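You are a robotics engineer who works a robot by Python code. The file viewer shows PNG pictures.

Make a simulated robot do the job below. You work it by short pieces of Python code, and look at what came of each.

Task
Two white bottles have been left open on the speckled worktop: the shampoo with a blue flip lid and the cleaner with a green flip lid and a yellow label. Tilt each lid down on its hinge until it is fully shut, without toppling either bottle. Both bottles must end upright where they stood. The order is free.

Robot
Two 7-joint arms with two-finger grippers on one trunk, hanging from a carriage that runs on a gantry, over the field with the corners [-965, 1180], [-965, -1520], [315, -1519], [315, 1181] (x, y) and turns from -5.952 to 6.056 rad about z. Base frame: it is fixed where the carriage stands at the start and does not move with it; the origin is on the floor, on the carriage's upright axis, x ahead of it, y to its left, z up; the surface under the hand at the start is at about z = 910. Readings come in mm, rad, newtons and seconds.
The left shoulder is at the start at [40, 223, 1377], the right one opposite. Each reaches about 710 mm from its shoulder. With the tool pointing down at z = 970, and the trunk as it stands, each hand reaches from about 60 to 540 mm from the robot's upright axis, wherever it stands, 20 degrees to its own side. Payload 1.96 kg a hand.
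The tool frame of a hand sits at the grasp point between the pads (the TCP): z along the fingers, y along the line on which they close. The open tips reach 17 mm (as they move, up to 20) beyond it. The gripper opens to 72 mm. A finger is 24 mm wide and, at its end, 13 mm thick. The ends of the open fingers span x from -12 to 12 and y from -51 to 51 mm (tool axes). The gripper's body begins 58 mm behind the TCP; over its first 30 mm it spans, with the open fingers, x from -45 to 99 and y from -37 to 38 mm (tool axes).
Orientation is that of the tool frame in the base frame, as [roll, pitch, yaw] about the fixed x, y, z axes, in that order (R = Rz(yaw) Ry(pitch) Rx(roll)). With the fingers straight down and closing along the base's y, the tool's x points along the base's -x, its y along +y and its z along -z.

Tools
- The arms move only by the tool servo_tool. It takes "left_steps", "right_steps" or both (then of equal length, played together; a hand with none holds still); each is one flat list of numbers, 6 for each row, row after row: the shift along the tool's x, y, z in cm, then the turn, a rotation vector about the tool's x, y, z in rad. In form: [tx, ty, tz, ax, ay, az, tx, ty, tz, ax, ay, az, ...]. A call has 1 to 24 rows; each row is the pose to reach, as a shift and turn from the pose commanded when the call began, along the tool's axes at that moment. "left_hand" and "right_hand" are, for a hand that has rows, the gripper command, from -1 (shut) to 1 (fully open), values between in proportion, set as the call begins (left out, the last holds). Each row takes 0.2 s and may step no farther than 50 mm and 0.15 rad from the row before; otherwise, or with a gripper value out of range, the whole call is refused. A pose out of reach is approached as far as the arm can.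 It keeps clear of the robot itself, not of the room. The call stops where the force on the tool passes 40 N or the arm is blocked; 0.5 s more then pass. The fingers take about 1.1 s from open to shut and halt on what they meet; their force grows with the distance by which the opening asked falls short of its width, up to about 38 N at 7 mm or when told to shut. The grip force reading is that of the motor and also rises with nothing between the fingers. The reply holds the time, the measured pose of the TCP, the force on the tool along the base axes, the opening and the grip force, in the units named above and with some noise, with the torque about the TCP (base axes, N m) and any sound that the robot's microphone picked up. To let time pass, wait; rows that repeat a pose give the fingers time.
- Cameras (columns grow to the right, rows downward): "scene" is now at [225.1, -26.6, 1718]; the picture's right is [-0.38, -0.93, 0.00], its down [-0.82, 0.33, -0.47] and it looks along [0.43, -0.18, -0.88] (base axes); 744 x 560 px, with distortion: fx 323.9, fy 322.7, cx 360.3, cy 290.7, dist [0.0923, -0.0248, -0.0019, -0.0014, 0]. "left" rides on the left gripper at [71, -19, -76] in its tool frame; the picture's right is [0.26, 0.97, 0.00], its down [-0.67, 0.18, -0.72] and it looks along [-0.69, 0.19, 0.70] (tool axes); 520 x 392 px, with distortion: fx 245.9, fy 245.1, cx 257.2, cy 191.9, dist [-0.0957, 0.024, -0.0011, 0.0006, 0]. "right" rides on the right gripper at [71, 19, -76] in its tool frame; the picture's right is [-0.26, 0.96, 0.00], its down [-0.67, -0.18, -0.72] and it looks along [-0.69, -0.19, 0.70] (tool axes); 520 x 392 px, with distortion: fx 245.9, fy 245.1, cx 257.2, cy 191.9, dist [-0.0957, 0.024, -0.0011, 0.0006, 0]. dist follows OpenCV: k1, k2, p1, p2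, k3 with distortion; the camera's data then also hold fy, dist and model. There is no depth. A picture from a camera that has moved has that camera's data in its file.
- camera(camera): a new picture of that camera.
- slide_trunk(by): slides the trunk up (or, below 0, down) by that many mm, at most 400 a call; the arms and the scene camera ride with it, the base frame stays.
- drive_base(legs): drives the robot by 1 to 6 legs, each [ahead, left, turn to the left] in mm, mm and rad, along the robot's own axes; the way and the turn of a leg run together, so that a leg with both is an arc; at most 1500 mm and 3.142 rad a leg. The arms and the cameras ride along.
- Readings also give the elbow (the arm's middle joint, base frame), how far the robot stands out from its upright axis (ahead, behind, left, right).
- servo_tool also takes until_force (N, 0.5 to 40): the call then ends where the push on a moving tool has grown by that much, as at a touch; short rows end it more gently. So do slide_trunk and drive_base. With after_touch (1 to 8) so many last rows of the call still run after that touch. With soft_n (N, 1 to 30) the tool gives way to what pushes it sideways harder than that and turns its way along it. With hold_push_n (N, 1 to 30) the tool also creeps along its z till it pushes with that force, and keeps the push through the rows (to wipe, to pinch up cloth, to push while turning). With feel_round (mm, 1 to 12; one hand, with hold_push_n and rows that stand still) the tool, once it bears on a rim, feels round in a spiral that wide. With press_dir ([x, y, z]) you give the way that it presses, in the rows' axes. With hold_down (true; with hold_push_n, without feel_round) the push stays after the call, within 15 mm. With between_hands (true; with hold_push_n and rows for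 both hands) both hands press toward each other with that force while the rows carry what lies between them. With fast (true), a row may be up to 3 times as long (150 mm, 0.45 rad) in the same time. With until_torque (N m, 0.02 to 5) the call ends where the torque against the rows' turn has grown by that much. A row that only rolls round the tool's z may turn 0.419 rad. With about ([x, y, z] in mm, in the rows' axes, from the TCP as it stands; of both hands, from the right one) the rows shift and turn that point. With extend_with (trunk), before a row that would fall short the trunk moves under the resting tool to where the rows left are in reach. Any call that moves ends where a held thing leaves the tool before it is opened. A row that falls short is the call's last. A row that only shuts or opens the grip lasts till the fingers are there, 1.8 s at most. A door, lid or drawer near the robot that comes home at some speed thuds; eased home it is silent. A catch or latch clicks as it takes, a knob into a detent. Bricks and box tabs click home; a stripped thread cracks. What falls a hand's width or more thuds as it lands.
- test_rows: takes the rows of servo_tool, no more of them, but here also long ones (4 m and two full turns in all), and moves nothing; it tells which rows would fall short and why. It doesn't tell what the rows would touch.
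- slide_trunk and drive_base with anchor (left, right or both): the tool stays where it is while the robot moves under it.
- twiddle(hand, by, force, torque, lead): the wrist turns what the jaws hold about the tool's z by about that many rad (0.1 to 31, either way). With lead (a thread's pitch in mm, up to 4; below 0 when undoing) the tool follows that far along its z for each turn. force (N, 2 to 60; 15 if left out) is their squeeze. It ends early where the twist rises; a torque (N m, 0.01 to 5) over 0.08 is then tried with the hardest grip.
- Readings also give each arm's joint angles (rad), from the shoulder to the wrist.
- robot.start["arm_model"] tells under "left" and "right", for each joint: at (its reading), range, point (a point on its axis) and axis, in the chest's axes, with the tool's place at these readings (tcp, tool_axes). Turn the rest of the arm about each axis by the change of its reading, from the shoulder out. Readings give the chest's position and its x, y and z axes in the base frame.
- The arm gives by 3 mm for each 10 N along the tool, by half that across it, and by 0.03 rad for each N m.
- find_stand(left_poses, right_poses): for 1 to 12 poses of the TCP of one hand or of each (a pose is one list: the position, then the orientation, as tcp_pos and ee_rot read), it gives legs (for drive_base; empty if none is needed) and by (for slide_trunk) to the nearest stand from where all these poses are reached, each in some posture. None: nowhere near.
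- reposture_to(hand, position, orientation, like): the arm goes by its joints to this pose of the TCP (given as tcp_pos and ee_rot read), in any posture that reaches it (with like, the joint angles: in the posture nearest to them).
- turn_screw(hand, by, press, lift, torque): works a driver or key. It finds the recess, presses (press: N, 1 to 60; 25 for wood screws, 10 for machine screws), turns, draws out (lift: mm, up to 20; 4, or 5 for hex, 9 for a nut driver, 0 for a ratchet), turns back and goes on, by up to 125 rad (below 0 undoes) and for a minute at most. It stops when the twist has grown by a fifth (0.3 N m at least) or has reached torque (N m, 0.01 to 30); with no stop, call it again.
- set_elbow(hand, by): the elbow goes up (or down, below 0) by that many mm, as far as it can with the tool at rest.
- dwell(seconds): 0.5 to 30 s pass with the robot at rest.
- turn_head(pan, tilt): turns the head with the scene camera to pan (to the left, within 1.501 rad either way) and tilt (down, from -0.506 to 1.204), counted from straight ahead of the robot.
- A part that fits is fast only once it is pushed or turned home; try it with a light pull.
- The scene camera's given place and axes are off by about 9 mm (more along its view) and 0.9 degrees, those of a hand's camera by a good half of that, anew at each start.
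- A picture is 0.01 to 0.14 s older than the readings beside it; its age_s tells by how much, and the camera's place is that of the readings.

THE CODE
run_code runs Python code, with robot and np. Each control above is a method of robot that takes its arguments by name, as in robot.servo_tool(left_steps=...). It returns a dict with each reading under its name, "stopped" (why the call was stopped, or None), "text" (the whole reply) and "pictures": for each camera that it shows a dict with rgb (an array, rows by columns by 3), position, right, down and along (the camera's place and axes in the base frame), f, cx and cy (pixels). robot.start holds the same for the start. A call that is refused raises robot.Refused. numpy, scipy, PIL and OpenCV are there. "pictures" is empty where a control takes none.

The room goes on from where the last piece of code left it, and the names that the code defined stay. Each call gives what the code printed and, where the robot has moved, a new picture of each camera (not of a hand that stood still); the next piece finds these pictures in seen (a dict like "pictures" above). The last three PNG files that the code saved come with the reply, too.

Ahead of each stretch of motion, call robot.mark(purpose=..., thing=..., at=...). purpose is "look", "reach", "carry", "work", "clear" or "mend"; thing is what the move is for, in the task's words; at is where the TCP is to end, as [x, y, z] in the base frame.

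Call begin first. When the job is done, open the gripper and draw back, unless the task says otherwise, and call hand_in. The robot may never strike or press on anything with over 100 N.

Request:
begin()

```text
The code runs in /workdir/runs/start0.
time: 0.0
left_tcp_pos: [416.0, 89.3, 1316.5]
left_ee_rot: [3.14, 0.001, -3.141]
left_force: [-0.1, -0.4, -0.1]
left_wrist_torque: [0.04, 0.0, 0.02]
left_grip_width: 71.9
left_grasp_force: 0.1
left_joint angles: [2.63, -0.054, 0.503, 1.569, 0.408, -1.059, 0.108]
left_elbow: [186.3, 192.5, 1592.2]
right_tcp_pos: [442.2, -287.6, 1297.1]
right_ee_rot: [-3.141, 0.001, 3.141]
right_force: [0.6, 0.3, 0.9]
right_wrist_torque: [0.0, 0.0, 0.0]
right_grip_width: 71.9
right_grasp_force: 0.1
right_joint angles: [2.445, 0.421, 0.539, 1.403, 1.152, -0.857, -0.826]
right_elbow: [210.6, -314.5, 1548.1]
trunk travel left (down, up): [-700.0, 140.0]
robot x, y, heading: [0.4, -1.1, -0.001]
stands out: [490.0, 94.0, 280.0, 388.0]
chest position: [-1.2, -0.3, 1376.9]
chest axes: [[1.0, 0.0, 0.0], [0.0, 1.0, 0.0], [0.0, 0.0, 1.0]]
head pan, tilt: [-0.387, 1.082]
at 0 s; pictures: scene, right, left
```

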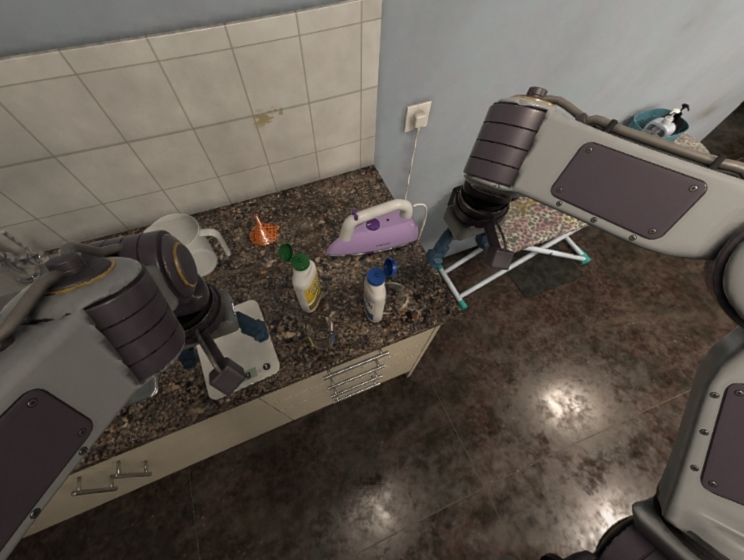

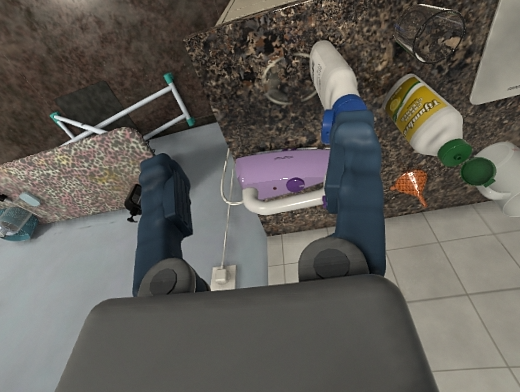

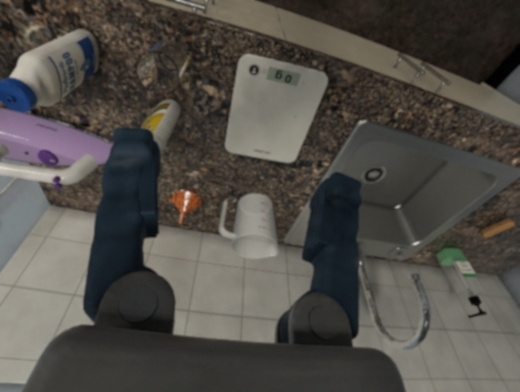

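```python
from PIL import Image
import cv2, os
print(robot.start.keys())
P=robot.start['pictures']
for k,v in P.items():
    print(k,{a:b for a,b in v.items() if a!='rgb'})
print(robot.start['arm_model'])
def crop(p,box,s,name):
    im=Image.fromarray(p['rgb']).crop(box); im=im.resize((im.width*s,im.height*s),Image.BICUBIC); im.save(name)
crop(P['scene'],(240,190,450,370),5,'a.png')
crop(P['right'],(260,0,520,230),4,'b.png')
crop(P['left'],(0,0,260,230),4,'c.png')
print(os.listdir('.'))
```

```text
dict_keys(['stopped', 'text', 'time', 'left_tcp_pos', 'left_ee_rot', 'left_force', 'left_wrist_torque', 'left_grip_width', 'left_grasp_force', 'left_joint angles', 'left_elbow', 'right_tcp_pos', 'right_ee_rot', 'right_force', 'right_wrist_torque', 'right_grip_width', 'right_grasp_force', 'right_joint angles', 'right_elbow', 'trunk travel left (down, up)', 'robot x, y, heading', 'stands out', 'chest position', 'chest axes', 'head pan, tilt', 'pictures', 'arm_model'])
scene {'position': array([ 225.1,  -26.6, 1718. ]), 'right': array([-0.3786, -0.9256,  0.    ]), 'down': array([-0.8171,  0.3342, -0.4698]), 'along': array([ 0.4348, -0.1778, -0.8828]), 'f': 323.9, 'cx': 360.3, 'cy': 290.7, 'fy': 322.7, 'dist': array([ 0.0923, -0.0248, -0.0019, -0.0014,  0.    ]), 'model': 'radial', 'age_s': 0.132}
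right {'position': array([ 369.6, -267.9, 1373.2]), 'right': array([0.2615, 0.9652, 0.0012]), 'down': array([ 0.675 , -0.1837,  0.7146]), 'along': array([ 0.69  , -0.186 , -0.6995]), 'f': 245.9, 'cx': 257.2, 'cy': 191.9, 'fy': 245.1, 'dist': array([-0.0957,  0.024 , -0.0011,  0.0006,  0.    ]), 'model': 'radial', 'age_s': 0.132}
left {'position': array([ 345.2,   71.4, 1391.6]), 'right': array([-0.2626,  0.9649,  0.0018]), 'down': array([0.6743, 0.1822, 0.7157]), 'along': array([ 0.6903,  0.1891, -0.6985]), 'f': 245.9, 'cx': 257.2, 'cy': 191.9, 'fy': 245.1, 'dist': array([-0.0957,  0.024 , -0.0011,  0.0006,  0.    ]), 'model': 'radial', 'age_s': 0.119}
{'left': {'at': [2.63039, -0.05358, 0.503, 1.56905, 0.40893, -1.05872, 0.10786], 'range': [[-1.15192, 2.96706], [-0.40143, 2.56563], [-2.56563, 2.56563], [0.03491, 2.51327], [-1.46608, 1.46608], [-2.00713, 2.00713], [-3.00197, 3.00197]], 'point': [[40.0, 157.9, 0.0], [40.0, 222.7, 0.0], [78.2, 218.5, 68.1], [188.2, 195.4, 214.4], [355.2, 95.7, 146.9], [415.3, 89.2, 112.9], [415.3, 89.2, 57.9]], 'axis': [[0.0, -1.0, 0.0], [-0.8721, 0.0, 0.4892], [-0.4885, 0.0535, -0.8709], [0.4433, 0.8749, -0.1949], [0.4873, -0.0527, 0.8717], [-0.1076, -0.9942, 0.0], [0.0001, 0.0, 1.0]], 'slides': [False, False, False, False, False, False, False], 'tcp': [415.3, 89.2, -60.1], 'tool_axes': [[-1.0, 0.0, 0.0001], [0.0, 1.0, 0.0], [-0.0001, 0.0, -1.0]]}, 'right': {'at': [2.4459, 0.42097, 0.53983, 1.40272, 1.15244, -0.85696, -0.82537], 'range': [[-1.15192, 2.96706], [-0.40143, 2.56563], [-2.56563, 2.56563], [0.03491, 2.51327], [-1.46608, 1.46608], [-2.00713, 2.00713], [-3.00197, 3.00197]], 'point': [[40.0, -157.9, 0.0], [40.0, -222.7, 0.0], [85.7, -254.6, 54.8], [214.4, -316.2, 171.8], [406.2, -249.1, 138.5], [441.8, -287.6, 93.1], [441.8, -287.6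, 38.1]], 'axis': [[0.0, -1.0, 0.0], [0.7676, 0.0, -0.6409], [0.585, -0.4087, 0.7006], [-0.1699, 0.7829, 0.5985], [-0.444, 0.4814, -0.7557], [-0.7349, -0.6782, -0.0003], [0.0, 0.0003, -1.0]], 'slides': [False, False, False, False, False, False, False], 'tcp': [441.8, -287.6, -79.9], 'tool_axes': [[-1.0, 0.0002, 0.0], [0.0002, 1.0, 0.0003], [0.0, 0.0003, -1.0]]}}
['now.json', '.link', '.new', 'a.png', '.mark', 'c.png', '.shown', 'printed.txt', 'pics', 'b.png']
at 0 s; pictures: a.png, b.png, c.png
```

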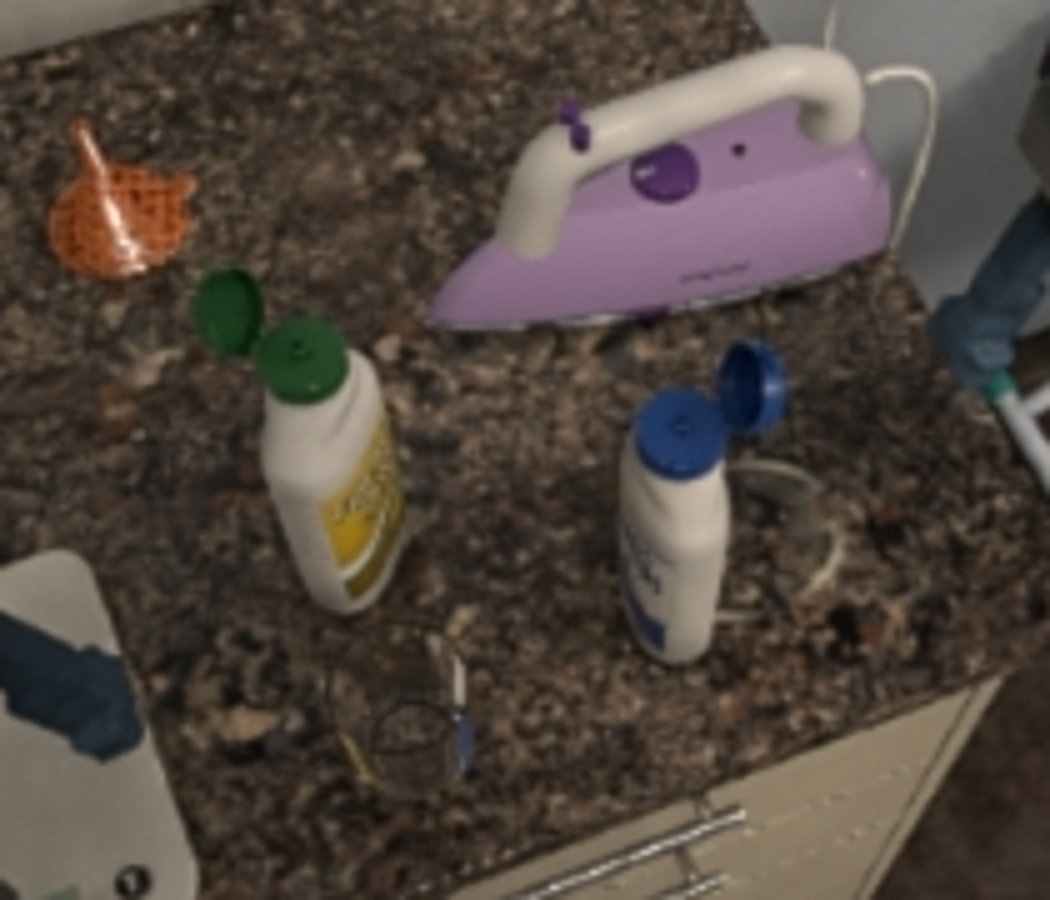

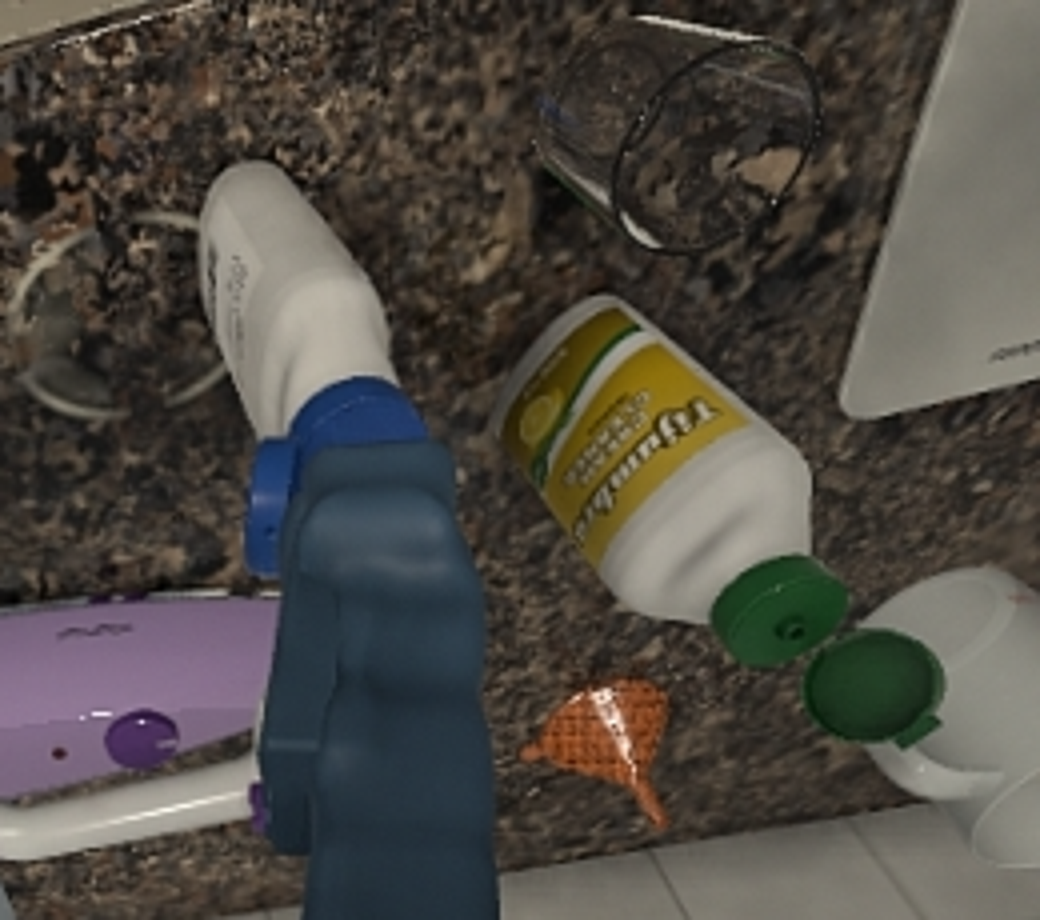

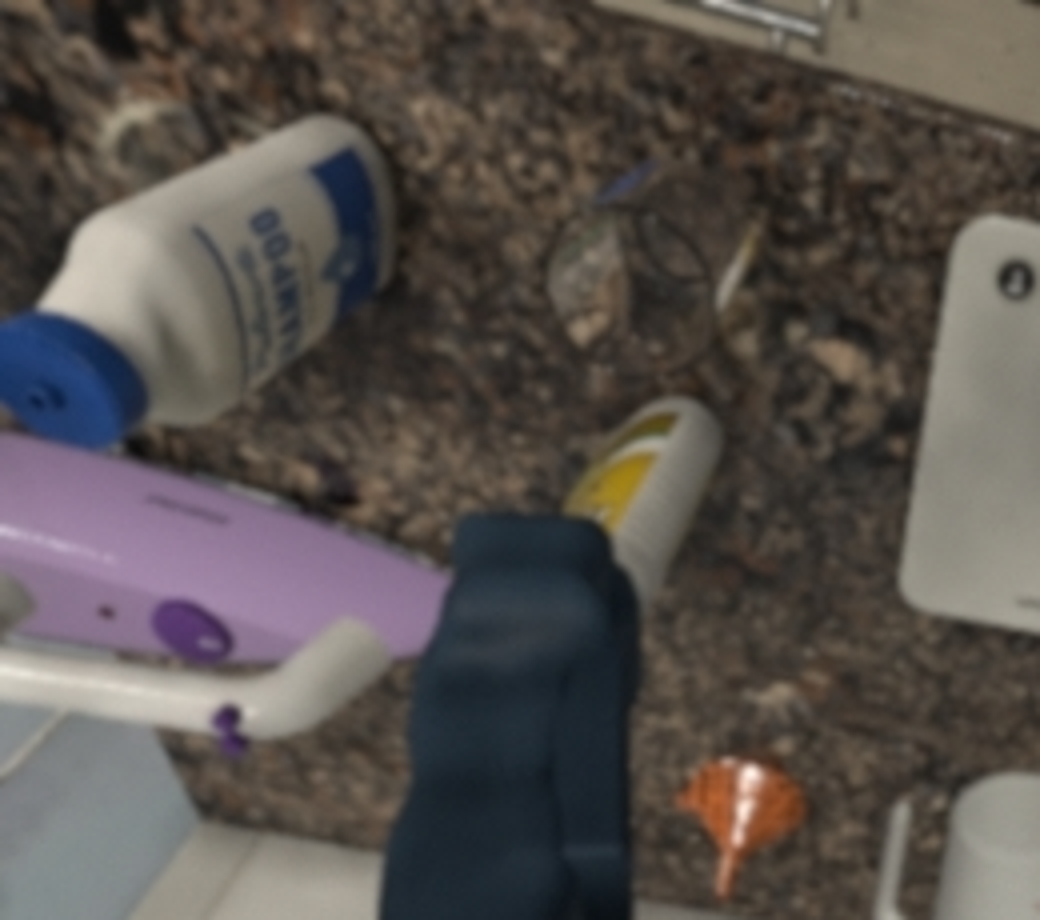

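```python
from scipy.spatial.transform import Rotation as Rot
from scipy.optimize import least_squares
np.set_printoptions(precision=2,suppress=True,linewidth=160)
def K(p): return np.array([[p['f'],0,p['cx']],[0,p.get('fy',p['f']),p['cy']],[0,0,1.]])
def RC(p): return np.array([p['right'],p['down'],p['along']],float)
def ray(p,uv):
    x=cv2.undistortPointsIter(np.array([[uv]],float),K(p),np.array(p['dist'],float),None,None,(3,50,1e-9))[0,0]
    d=RC(p).T@np.array([x[0],x[1],1]); return np.array(p['position'],float),d/np.linalg.norm(d)
def proj(p,X):
    X=np.atleast_2d(X).astype(float); c=(X-p['position'])@RC(p).T
    return cv2.projectPoints(c,np.zeros(3),np.zeros(3),K(p),np.array(p['dist'],float))[0][:,0]
def tri(obs):
    A=np.zeros((3,3));b=np.zeros(3);rs=[]
    for p,uv in obs:
        o,d=ray(p,uv);M=np.eye(3)-np.outer(d,d);A+=M;b+=M@o;rs.append((o,M))
    X=np.linalg.solve(A,b);return X,np.array([np.linalg.norm(M@(X-o)) for o,M in rs])
def onz(p,uv,z):
    o,d=ray(p,uv);return o+d*(z-o[2])/d[2]
S0,R0,L0=P['scene'],P['right'],P['left']
s=lambda x,y:(240+(x+.5)/5-.5,190+(y+.5)/5-.5)
r=lambda x,y:(260+(x+.5)/4-.5,(y+.5)/4-.5)
l=lambda x,y:((x+.5)/4-.5,(y+.5)/4-.5)
print('green spout',tri([(S0,s(298,348)),(R0,r(793,630))]))
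print('green lid c',tri([(S0,s(228,311)),(R0,r(872,686))]))
print('blue spout',tri([(S0,s(683,425)),(L0,l(40,400))]))
print('funnel tip',tri([(S0,s(80,125)),(L0,l(723,893)),(R0,r(662,825))]))
print('funnel tab',tri([(S0,s(195,182)),(L0,l(682,800)),(R0,r(524,752))]))
print('iron led',tri([(S0,s(739,149)),(L0,l(106,611)),(R0,r(59,752))]))
print('iron dial',tri([(S0,s(665,172)),(L0,l(192,630)),(R0,r(142,738))]))
print('iron nose',onz(S0,s(428,322),915))
print('glass rim',tri([(S0,s(395,715)),(R0,r(716,145))]))
print('glass base', onz(S0,s(412,735),912), onz(R0,r(605,110),912))
print('dish',onz(S0,s(765,540),930),onz(R0,r(135,312),930))
crop(S0,(265,230,335,320),12,'a.png')
crop(S0,(350,245,420,335),12,'b.png')
crop(R0,(420,120,510,200),12,'c.png')
```

```text
green spout (array([ 637.89,  -50.93, 1116.68]), array([6.39, 6.39]))
green lid c (array([ 655.79,  -27.97, 1133.25]), array([6.41, 6.41]))
blue spout (array([ 545.  , -195.89, 1112.32]), array([1.97, 1.97]))
funnel tip (array([905.41,  12.23, 998.24]), array([9.34, 2.32, 7.86]))
funnel tab (array([921.75, -36.48, 908.19]), array([9.8 , 0.26, 9.71]))
iron led (array([ 762.74, -333.98,  983.28]), array([9.23, 2.83, 8.54]))
iron dial (array([ 761.84, -286.87,  985.81]), array([9.08, 2.48, 8.71]))
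iron nose [ 775.22 -138.6   915.  ]
glass rim (array([512.99, -38.87, 990.21]), array([3.05, 3.05]))
glass base [533.66 -44.67 912.  ] [513.74 -42.59 912.  ]
dish [ 560.11 -258.64  930.  ] [ 543.53 -248.14  930.  ]
at 0 s; pictures: a.png, b.png, c.png
```

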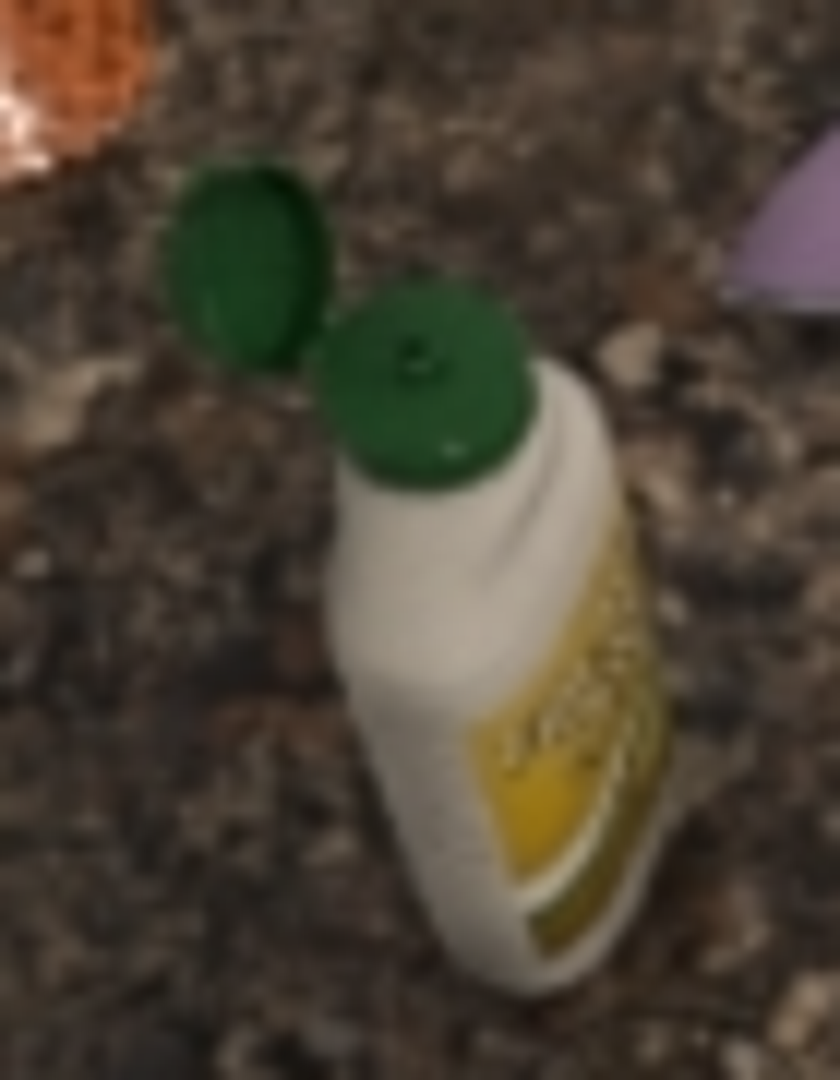

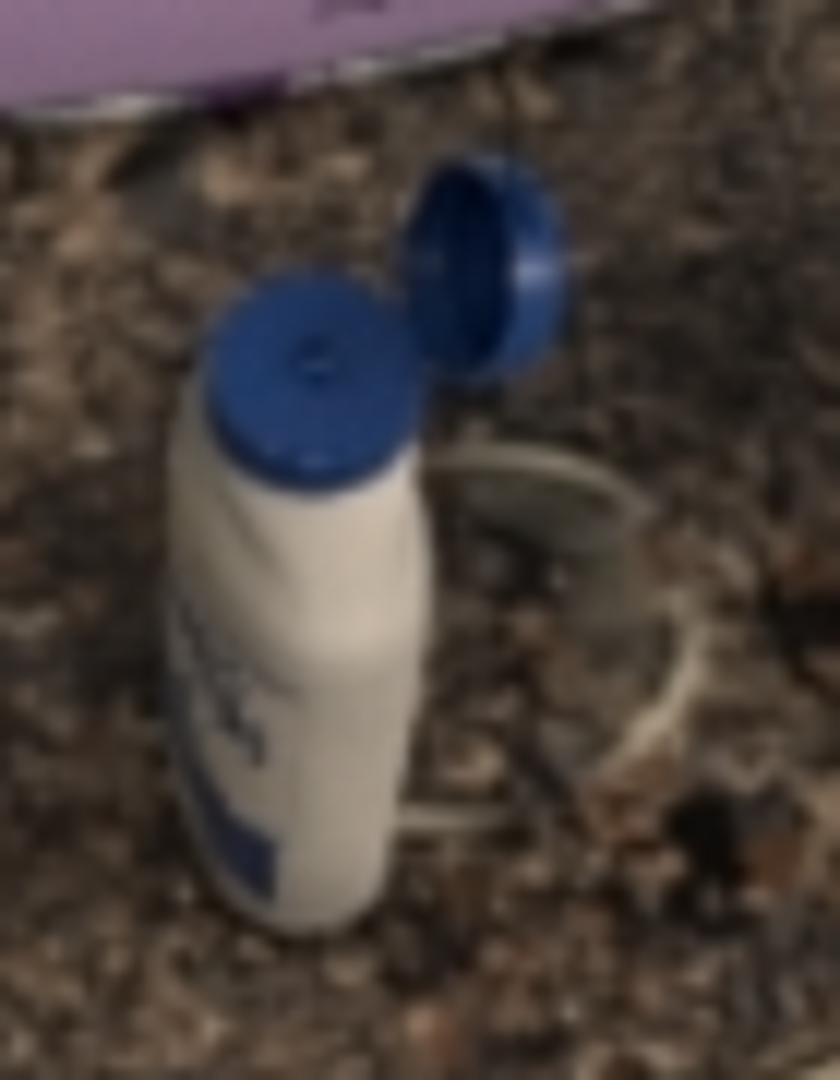

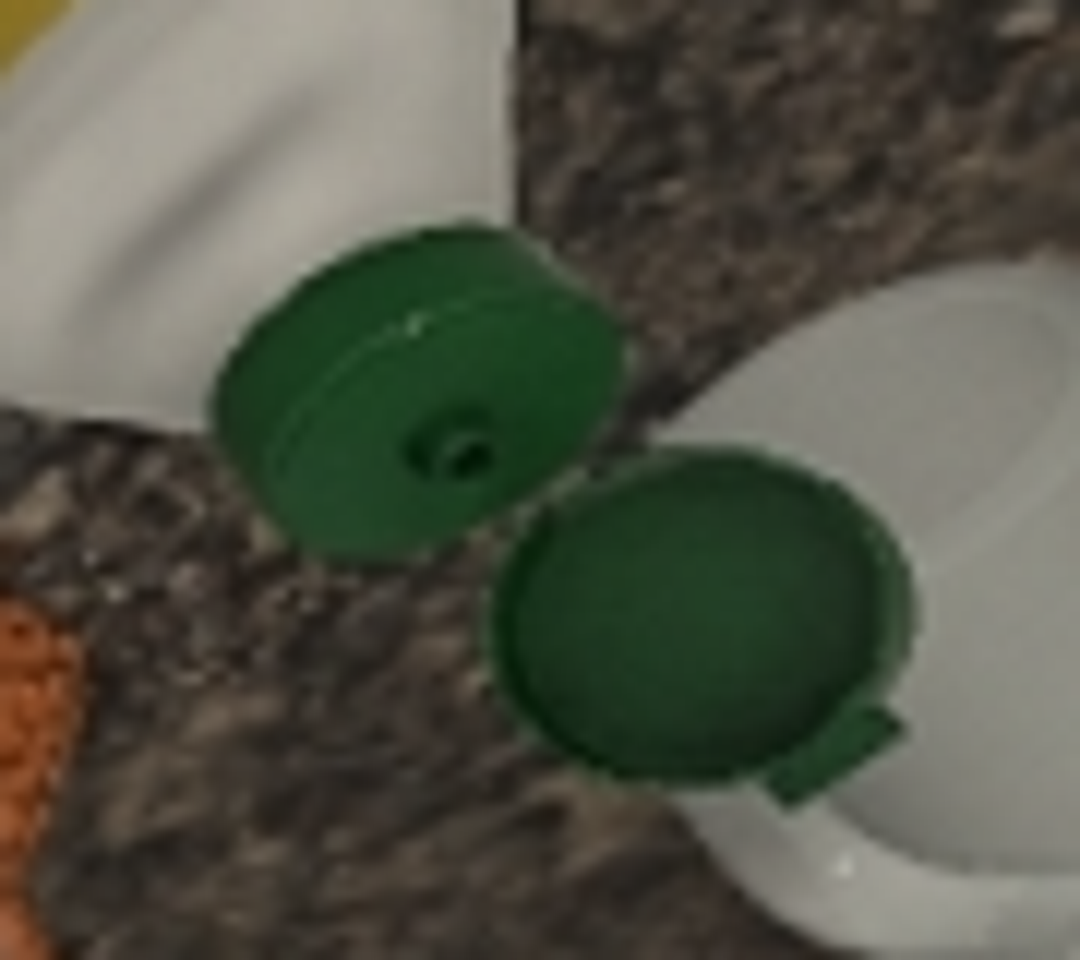

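```python
def avg(cam,n=6):
    ps=[robot.camera(camera=cam)['pictures'][cam] for i in range(n)]
    p=dict(ps[0]); p['rgb']=np.mean([q['rgb'] for q in ps],0).round().astype(np.uint8)
    for k in ['position','right','down','along']: p[k]=np.mean([q[k] for q in ps],0)
    return p
S0,R0,L0=avg('scene'),avg('right'),avg('left')
def ortho(p,z=910,x=(400,1000),y=(-450,250),res=1.0):
    xs=np.arange(x[1],x[0],-res);ys=np.arange(y[1],y[0],-res)
    X,Y=np.meshgrid(xs,ys,indexing='ij');W=np.stack([X,Y,np.full_like(X,z)],-1).reshape(-1,3)
    c=(W-p['position'])@RC(p).T; xx=c[:,0]/c[:,2];yy=c[:,1]/c[:,2];r2=xx*xx+yy*yy
    k1,k2,p1,p2,_=p['dist'];f=1+k1*r2+k2*r2*r2
    u=p['f']*(xx*f+2*p1*xx*yy+p2*(r2+2*xx*xx))+p['cx'];v=p['fy']*(yy*f+p1*(r2+2*yy*yy)+2*p2*xx*yy)+p['cy']
    u[(c[:,2]<0)|(r2>2.6)]=-10
    return cv2.remap(p['rgb'],u.reshape(X.shape).astype('f4'),v.reshape(X.shape).astype('f4'),cv2.INTER_CUBIC)
for n,p in zip('abc',(S0,R0,L0)): Image.fromarray(ortho(p)).save(n+'.png')
for p in (S0,R0,L0): print(p['position'],p['along'])
```

```text
[ 225.1  -26.6 1718. ] [ 0.43 -0.18 -0.88]
[ 369.6 -267.9 1373.2] [ 0.69 -0.19 -0.7 ]
[ 345.2   71.4 1391.6] [ 0.69  0.19 -0.7 ]
at 0 s; pictures: a.png, b.png, c.png
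```

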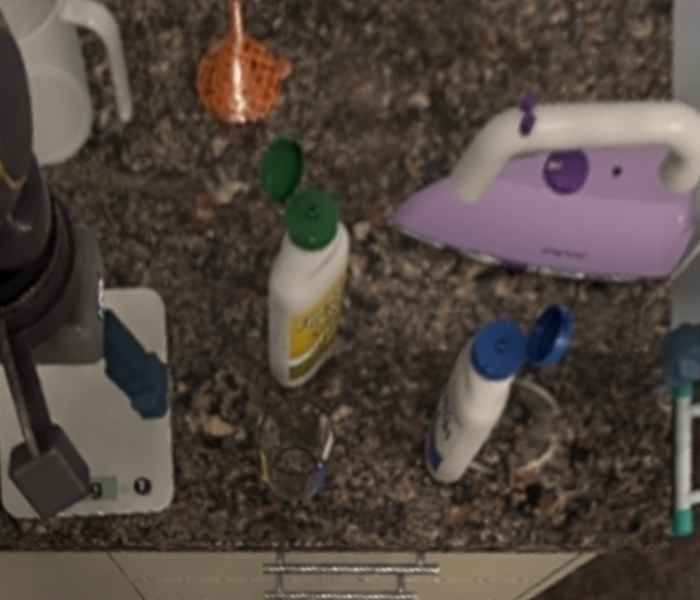

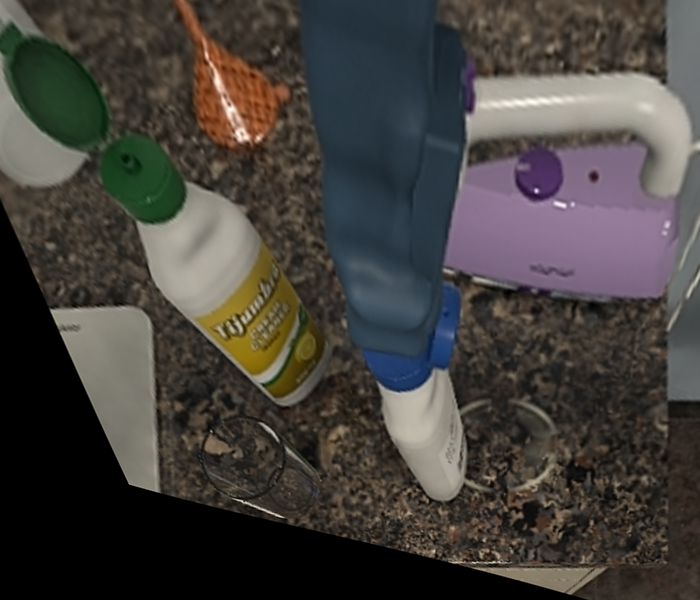

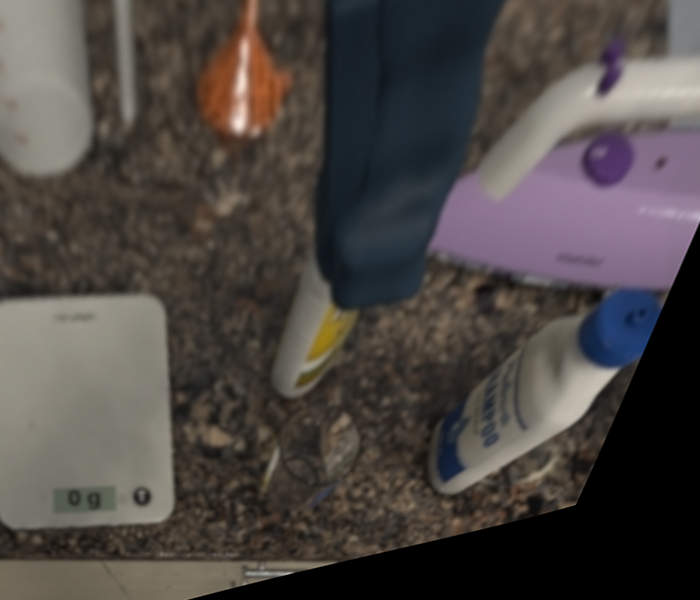

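```python
def gray(a):
    g=cv2.cvtColor(a,cv2.COLOR_RGB2GRAY).astype('f4'); return cv2.GaussianBlur(g,(0,0),1.8)-cv2.GaussianBlur(g,(0,0),10)
def mask_top(a):
    a=a.astype(int); g=cv2.GaussianBlur(a.astype('f4'),(0,0),3)
    m=(g[...,0]>g[...,2]+3)&(g.mean(-1)<120)&(g.mean(-1)>20)&(g[...,0]-g[...,2]<45)&(g[...,0]>=g[...,1])
    return m
def matches(pa,pb,x=(455,1000),y=(-415,250),w=18,sr=28,step=18,th=0.72):
    A,B=ortho(pa,x=x,y=y),ortho(pb,x=x,y=y);ga,gb=gray(A),gray(B);ma,mb=mask_top(A),mask_top(B);out=[]
    H,W=ga.shape
    for i in range(w,H-w,step):
        for j in range(w,W-w,step):
            if ma[i-w:i+w+1,j-w:j+w+1].mean()<0.97: continue
            i0,j0=max(0,i-w-sr),max(0,j-w-sr)
            c=cv2.matchTemplate(gb[i0:i+w+sr+1,j0:j+w+sr+1],ga[i-w:i+w+1,j-w:j+w+1],cv2.TM_CCOEFF_NORMED)
            _,mx,_,(u,v)=cv2.minMaxLoc(c)
            if mx<th or u in(0,c.shape[1]-1) or v in (0,c.shape[0]-1): continue
            du=.5*(c[v,u-1]-c[v,u+1])/(c[v,u-1]-2*c[v,u]+c[v,u+1]);dv=.5*(c[v-1,u]-c[v+1,u])/(c[v-1,u]-2*c[v,u]+c[v+1,u])
            ib,jb=i0+v+w,j0+u+w
            if mb[ib-w:ib+w+1,jb-w:jb+w+1].mean()<0.95: continue
            out.append((proj(pa,[x[1]-i,y[1]-j,910])[0],proj(pb,[x[1]-ib-dv,y[1]-jb-du,910])[0]))
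    return np.array(out)
def rays(p,uv):
    x=cv2.undistortPointsIter(np.array(uv,float).reshape(-1,1,2),K(p),np.array(p['dist'],float),None,None,(3,50,1e-9))[:,0]
    d=np.c_[x,np.ones(len(x))]@RC(p); return d/np.linalg.norm(d,axis=1)[:,None]
def corr(p,d):
    q=dict(p);R=RC(p);q['position']=np.array(p['position'])+R.T@d[:3];R2=Rot.from_rotvec(d[3:6]).as_matrix()@R
    q['right'],q['down'],q['along']=R2;return q
def onzs(p,uv,z):
    d=rays(p,uv);o=p['position'];return o+d*((z-o[2])/d[:,2])[:,None]
views={'S0':('scene',S0),'R0':('right',R0),'L0':('left',L0)}
M={}
for a,b in [('S0','R0'),('S0','L0'),('R0','L0')]:
    M[a,b]=matches(views[a][1],views[b][1]);print(a,b,len(M[a,b]))
PTS=[{'S0':s(298,348),'R0':r(793,630)},{'S0':s(683,425),'L0':l(40,400)},
 {'S0':s(739,149),'L0':l(106,611),'R0':r(59,752)},{'S0':s(80,125),'L0':l(723,893),'R0':r(662,825)}]
def bundle():
    idx={'scene':0,'right':6,'left':12}
    sig=np.array([4,4,7,.009,.009,.009]+[2.5,2.5,4,.005,.005,.005]*2+[3])
    def f(x):
        x=x*sig;V={n:corr(p,x[idx[c]:idx[c]+6]) for n,(c,p) in views.items()};z=910+x[18];res=[]
        for (a,b),m in M.items():
            if len(m): res.append((onzs(V[a],m[:,0],z)-onzs(V[b],m[:,1],z))[:,:2].ravel()/1.5)
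        for pt in PTS:
            X,_=tri([(V[n],uv) for n,uv in pt.items()])
            for n,uv in pt.items(): res.append((proj(V[n],X)[0]-uv)/0.5)
        res=np.concatenate(res); res=np.sign(res)*np.sqrt(np.log1p(res**2))
        return np.r_[res,x/sig]
    o=least_squares(f,np.zeros(19));x=o.x*sig
    print('rms',np.sqrt(np.mean(o.fun[:-19]**2)),'z',910+x[18]);print(o.x)
    return {c:x[i:i+6] for c,i in idx.items()},910+x[18]
CAL,ZT=bundle()
S,R_,L=corr(S0,CAL['scene']),corr(R0,CAL['right']),corr(L0,CAL['left'])
print('green spout',tri([(S,s(298,348)),(R_,r(793,630))]))
print('green lid c',tri([(S,s(228,311)),(R_,r(872,686))]))
print('blue spout',tri([(S,s(683,425)),(L,l(40,400))]))
print('iron led',tri([(S,s(739,149)),(L,l(106,611)),(R_,r(59,752))]))
print('glass rim',tri([(S,s(395,715)),(R_,r(716,145))]))
crop(S0,(265,230,335,320),12,'a.png')
crop(S0,(350,245,420,335),12,'b.png')
```

```text
S0 R0 131
S0 L0 234
R0 L0 96
rms 0.40320504764746473 z 912.4354429583102
[-0.05 -0.82 -0.59  1.59 -0.8   0.15  0.26  1.08  0.34  1.57  1.    0.39  0.42 -2.08  0.54  0.57  1.22  1.14  0.81]
green spout (array([ 634.79,  -54.41, 1117.64]), array([0.21, 0.21]))
green lid c (array([ 652.68,  -31.56, 1134.  ]), array([0.43, 0.43]))
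blue spout (array([ 541.05, -198.  , 1109.1 ]), array([1.11, 1.11]))
iron led (array([ 756.85, -334.9 ,  987.34]), array([0.58, 0.17, 0.57]))
glass rim (array([512.82, -40.4 , 984.81]), array([4.62, 4.62]))
at 0 s; pictures: a.png, b.png
```

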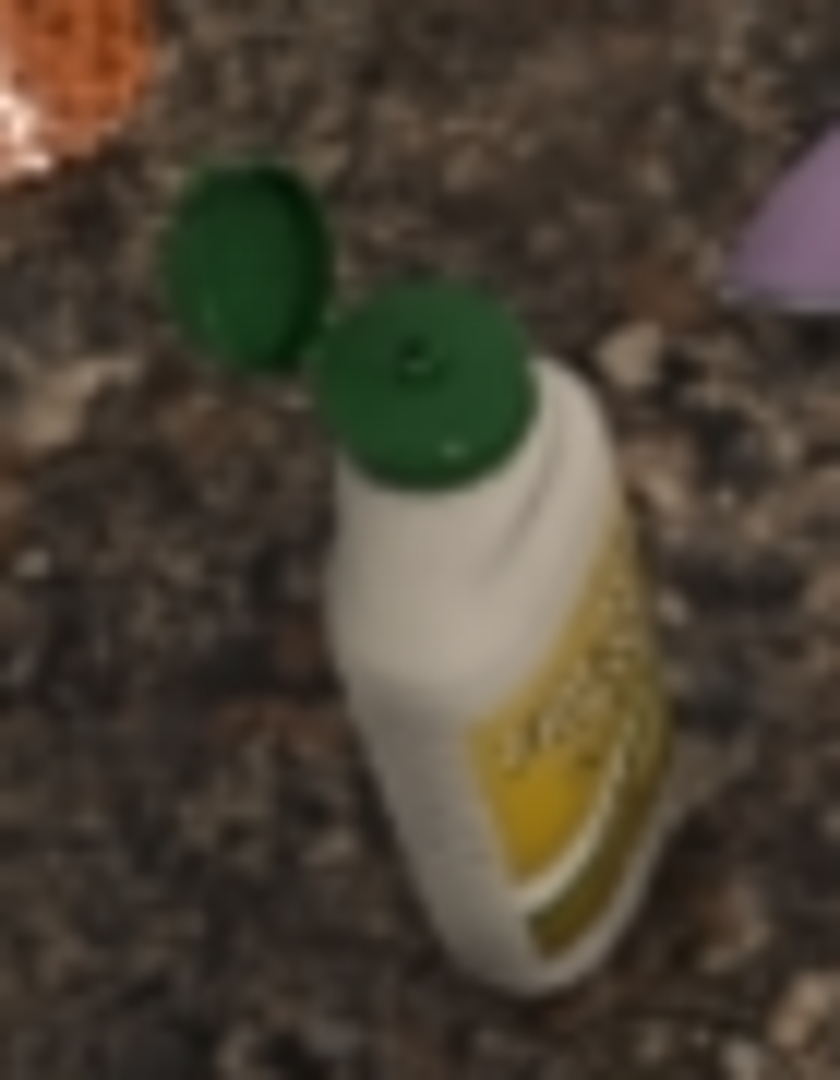

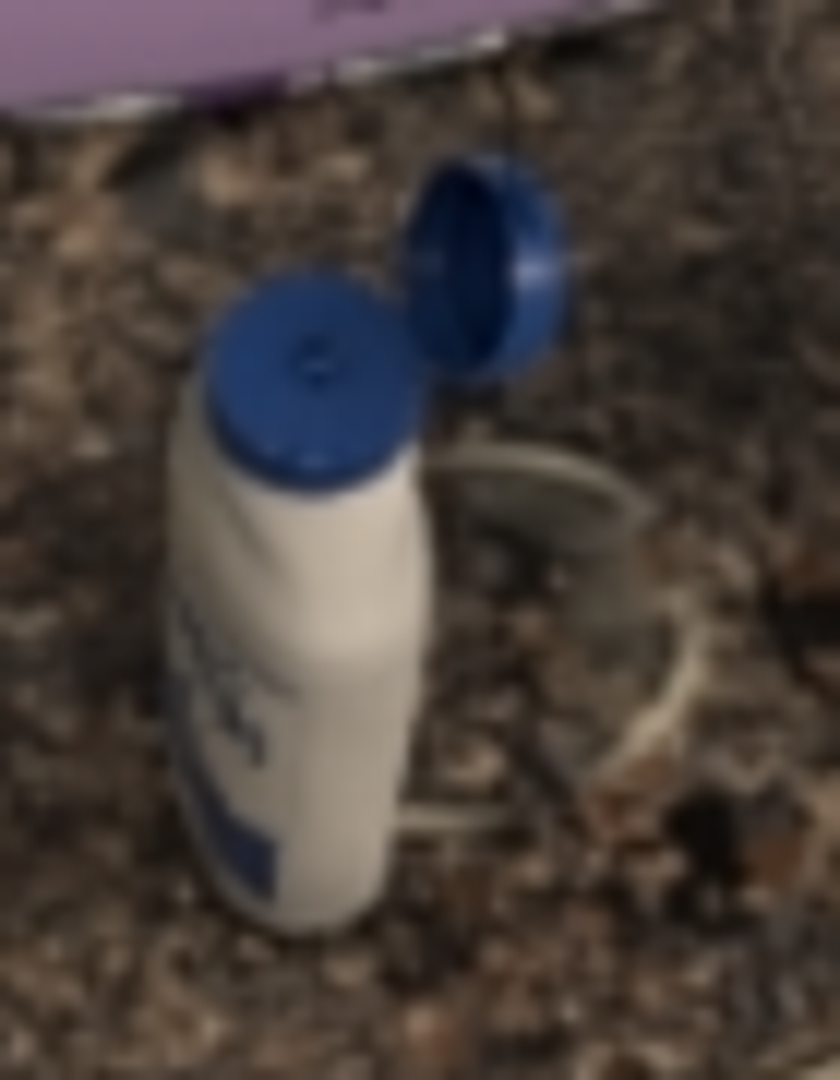

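```python
from scipy.spatial import ConvexHull
T=np.linspace(0,2*np.pi,72,endpoint=False)
def circ(c,u,v,r): return c+r*(np.outer(np.cos(T),u)+np.outer(np.sin(T),v))
Z=np.array([0,0,1.])
def parts(b,th=None):
    # b: x,y,ztop,r,hcap,psi(dir to hinge),theta,tlid,gap, a,bb,hbody
    x,y,zt,r_,hc,psi,t0,tl,gap,a,bb,hb=b[:12]
    th=t0 if th is None else th
    e=np.array([np.cos(psi),np.sin(psi),0]);w=np.cross(Z,e);c=np.array([x,y,zt])
    H=c+e*(r_+gap);u=-e*np.cos(th)+Z*np.sin(th);n=e*np.sin(th)+Z*np.cos(th)
    lc=H+u*(r_+gap)
    se=lambda z:np.array([x,y,z])+np.outer(np.sign(np.cos(T))*abs(np.cos(T))**(2/2.6)*a,w)+np.outer(np.sign(np.sin(T))*abs(np.sin(T))**(2/2.6)*bb,e)
    return dict(cap=[circ(c,e,w,r_),circ(c-Z*hc,e,w,r_)],lid=[circ(lc,u,w,r_),circ(lc+n*tl,u,w,r_)],body=[se(ZT+3),se(ZT+hb)])
def hulld(p,rings,pts):
    q=proj(p,np.vstack(rings));h=ConvexHull(q).equations
    return (np.array(pts)@h[:,:2].T+h[:,2]).max(1)
def over(p,bs,box,sc,name,th=None,extra=None):
    im=np.array(Image.fromarray(p['rgb']).crop(box).resize(((box[2]-box[0])*sc,(box[3]-box[1])*sc),Image.BICUBIC))
    im=(255*(im/255.)**0.75).astype(np.uint8)
    rs=[g for b in bs for k,v in parts(b,th).items() for g in v]+(extra or [])
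    for g in rs:
        q=((proj(p,g)-box[:2]+.5)*sc-.5)
        cv2.polylines(im,[(q*16).astype(np.int32)],True,(255,0,0),1,cv2.LINE_AA,4)
    Image.fromarray(im).save(name)
def cv(o,sc,pts): return [(o[0]+(x+.5)/sc-.5,o[1]+(y+.5)/sc-.5) for x,y in pts]
OG=[('S0','cap',cv((265,230),12,[(430,279),(500,305),(537,390),(505,462),(425,492),(345,455),(313,375),(350,305)])),
('S0','lid',cv((265,230),12,[(245,157),(305,182),(333,265),(310,350),(265,374),(195,340),(162,260),(190,180)])),
('R0','cap',cv((420,120),12,[(470,222),(350,255),(250,335),(211,415),(250,505),(350,561),(480,520),(590,440),(628,355),(560,265)])),
('R0','lid',cv((420,120),12,[(700,447),(570,487),(487,615),(540,730),(680,788),(880,690),(917,610),(850,495)])),
('S0','body',cv((265,230),12,[(330,620),(370,750),(430,915),(530,997),(610,950),(668,810),(660,650),(620,490)])),
('R0','body',cv((260,0),4,[(605,295),(545,330),(495,410),(540,490),(595,570),(660,335),(740,405),(795,450)])),
('L0','body',cv((0,0),4,[(680,396),(722,440),(690,515),(655,595),(620,420),(575,490)]))]
OB=[('S0','cap',cv((350,245),12,[(310,270),(390,300),(424,385),(390,465),(310,492),(235,460),(203,375),(240,295)])),
('S0','lid',cv((350,245),12,[(480,152),(540,185),(570,270),(540,350),(470,382),(425,360),(400,270),(425,185)])),
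('L0','cap',cv((0,0),4,[(30,313),(90,330),(140,375),(147,405),(120,440),(85,448),(30,432)])),
('R0','cap',cv((260,0),4,[(360,376),(315,395),(292,430),(400,390),(424,425)])),
('R0','lid',cv((260,0),4,[(258,445),(248,490),(246,540),(255,571),(280,438)])),
('S0','body',cv((350,245),12,[(168,520),(168,700),(200,850),(300,935),(385,880),(410,750),(432,580)])),
('R0','body',cv((260,0),4,[(255,161),(215,185),(199,240),(210,320),(245,405),(300,195),(370,280)])),
('L0','body',cv((0,0),4,[(325,115),(370,140),(397,210),(385,280),(320,345),(240,400),(220,158),(110,205)]))]
def V(n): c,p=views[n]; return corr(p,CAL[c])
def fit(O,b0,sig,sp=None):
    Vs={n:V(n) for n in set(o[0] for o in O)}
    def f(x):
        b=b0+x*sig;pp=parts(b)
        return np.concatenate([hulld(Vs[n],pp[k],pts)/(0.4 if k!='body' else 0.7) for n,k,pts in O]+[x])
    o=least_squares(f,np.zeros(len(b0)),loss='soft_l1');b=b0+o.x*sig
    print('rms',np.sqrt(np.mean(o.fun**2)),b,'psi',np.degrees(b[5]),'th',np.degrees(b[6]));return b
sg=np.array([10,10,10,5,5,.5,.5,4,1.5,10,10,15])
G=fit(OG,np.array([635,-54,1112,20,16,.9,2.2,10,1,42,22,145.]),sg)
B=fit(OB,np.array([541,-198,1104,20,16,-1.6,2.0,10,1,42,22,140.]),sg)
over(S,[G,B],(260,230,420,335),7,'a.png');over(R_,[G,B],(290,20,510,200),5,'b.png');over(L,[G,B],(0,10,200,160),5,'c.png')
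```

```text
rms 0.7823156897432791 [ 633.83  -54.87 1114.75   19.43   13.25    0.88    1.9     6.52    1.01   38.84   22.84  142.19] psi 50.48393637170082 th 109.02895874853883
rms 0.8201704867880257 [ 541.95 -198.25 1105.58   19.64   15.8    -1.66    1.94    9.09   -0.2    38.03   21.49  139.69] psi -94.878817096283 th 111.36244714863626
at 0 s; pictures: a.png, b.png, c.png
```

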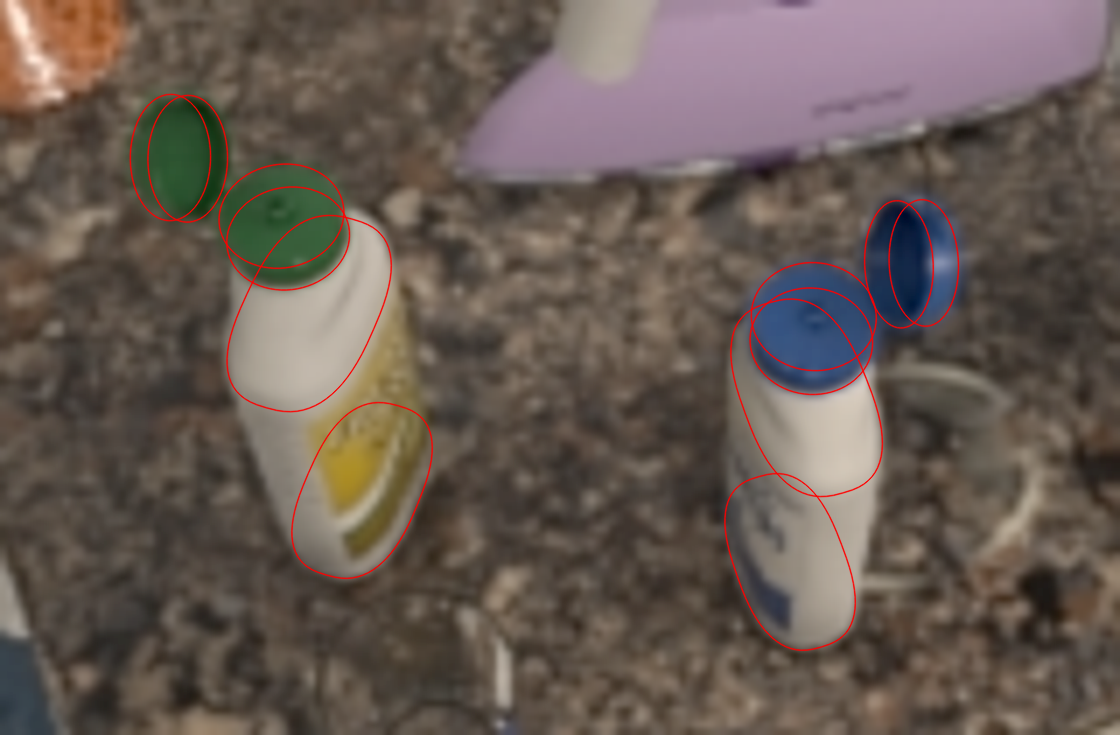

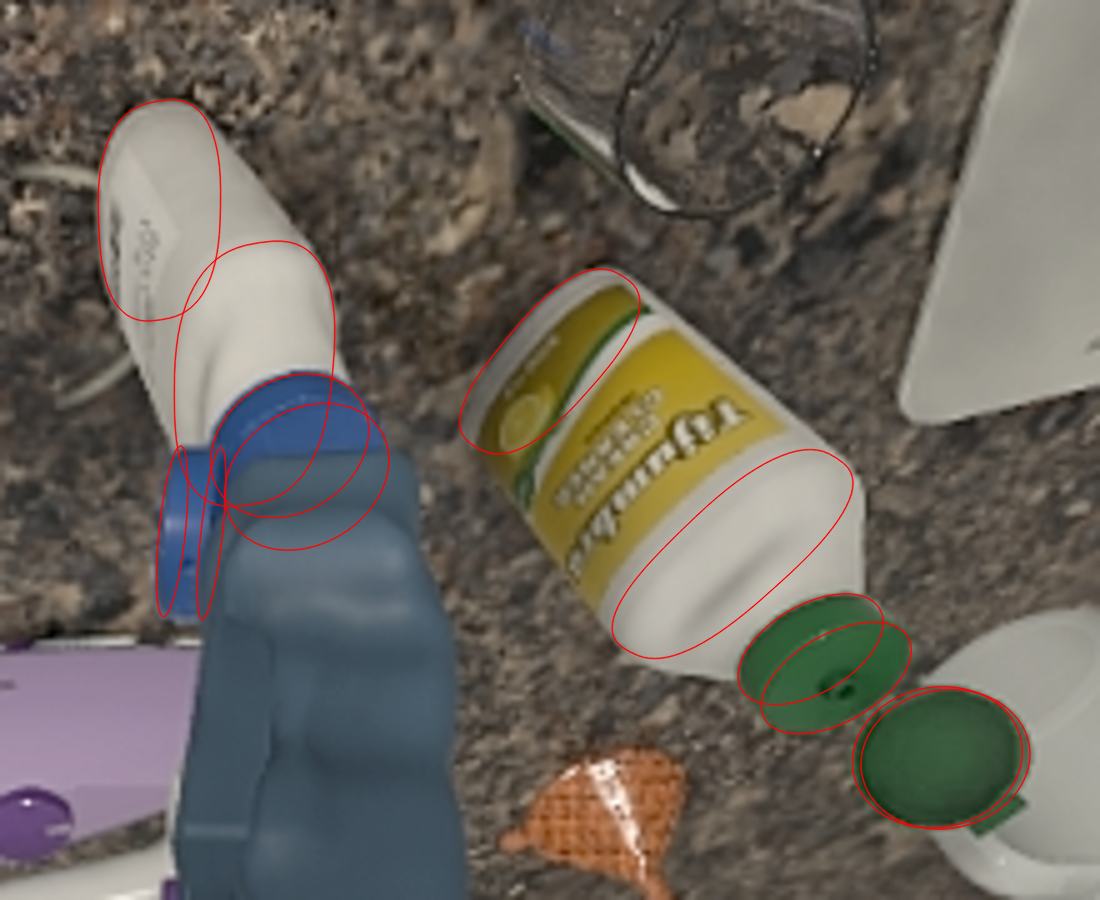

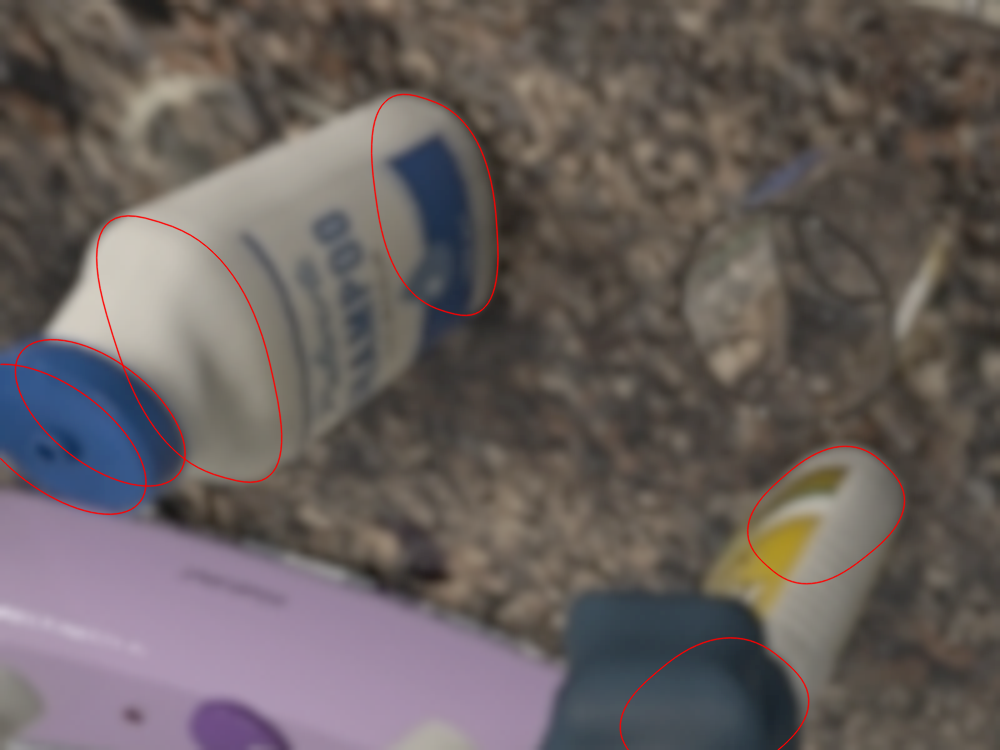

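```python
rim=cv((260,0),4,[(740,42),(790,50),(820,95),(810,160),(760,222),(690,252),(640,245),(612,200),(625,135),(680,70)])
base=cv((260,0),4,[(637,17),(580,40),(545,90),(535,140)])
rimS=cv((240,190),5,[(330,700),(465,690),(400,625)])
X1,Y1=np.eye(3)[:2]
def gl(x): return circ(np.array([x[0],x[1],x[2]]),X1,Y1,x[3]),circ(np.array([x[0],x[1],ZT]),X1,Y1,x[4])
o=least_squares(lambda x:np.r_[hulld(R_,[gl(x)[0]],rim),hulld(R_,[gl(x)[1]],base),.3*hulld(S,[gl(x)[0]],rimS),.1*(x[3]-x[4]-3)],[513,-40,990,33,30]);print(o.x,o.fun)
GL=o.x
over(S,[],(290,300,360,365),12,'a.png',extra=list(gl(GL)));over(R_,[],(380,0,480,80),9,'b.png',extra=list(gl(GL)));over(L,[],(120,20,210,110),9,'c.png',extra=list(gl(GL)))
AM=robot.start['arm_model']
def fk(h,q):
    m=AM[h];R=np.eye(3);t=np.zeros(3);pts=[];axs=[]
    for i in range(7):
        p=np.array(m['point'][i]);a=np.array(m['axis'][i]);a=a/np.linalg.norm(a)
        pts.append(R@p+t);axs.append(R@a)
        Ri=Rot.from_rotvec(a*(q[i]-m['at'][i])).as_matrix()
        t=R@(p-Ri@p)+t;R=R@Ri
    return R@np.array(m['tcp'])+t,R@np.array(m['tool_axes']).T,np.array(pts),np.array(axs)
for h in AM: print(fk(h,np.zeros(7))[:3])
```

```text
[518.01 -44.55 993.31  34.46  30.16] [ 0.11 -0.85 -0.07  1.1   0.7  -0.69 -0.58  0.2   0.6   0.41 -0.05  0.15 -0.38  0.24 -0.49 -0.09 -0.24  0.13]
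(array([  39.99,  222.72, -706.93]), array([[-1.,  0., -0.],
       [ 0.,  1.,  0.],
       [ 0.,  0., -1.]]), array([[  40.  ,  157.9 ,    0.  ],
       [  40.  ,  222.7 ,    0.  ],
       [  40.  ,  222.69,  -78.2 ],
       [  12.21,  222.74, -260.58],
       [  39.99,  222.7 , -464.58],
       [  39.98,  222.71, -533.93],
       [  39.98,  222.72, -588.93]]))
(array([  40.08, -222.72, -706.98]), array([[-1.,  0.,  0.],
       [ 0.,  1., -0.],
       [-0., -0., -1.]]), array([[  40.  , -157.9 ,    0.  ],
       [  40.  , -222.7 ,    0.  ],
       [  40.04, -222.66,  -78.16],
       [  12.33, -222.72, -260.59],
       [  40.03, -222.7 , -464.62],
       [  40.06, -222.66, -533.98],
       [  40.07, -222.68, -588.98]]))
at 0 s; pictures: a.png, b.png, c.png
```

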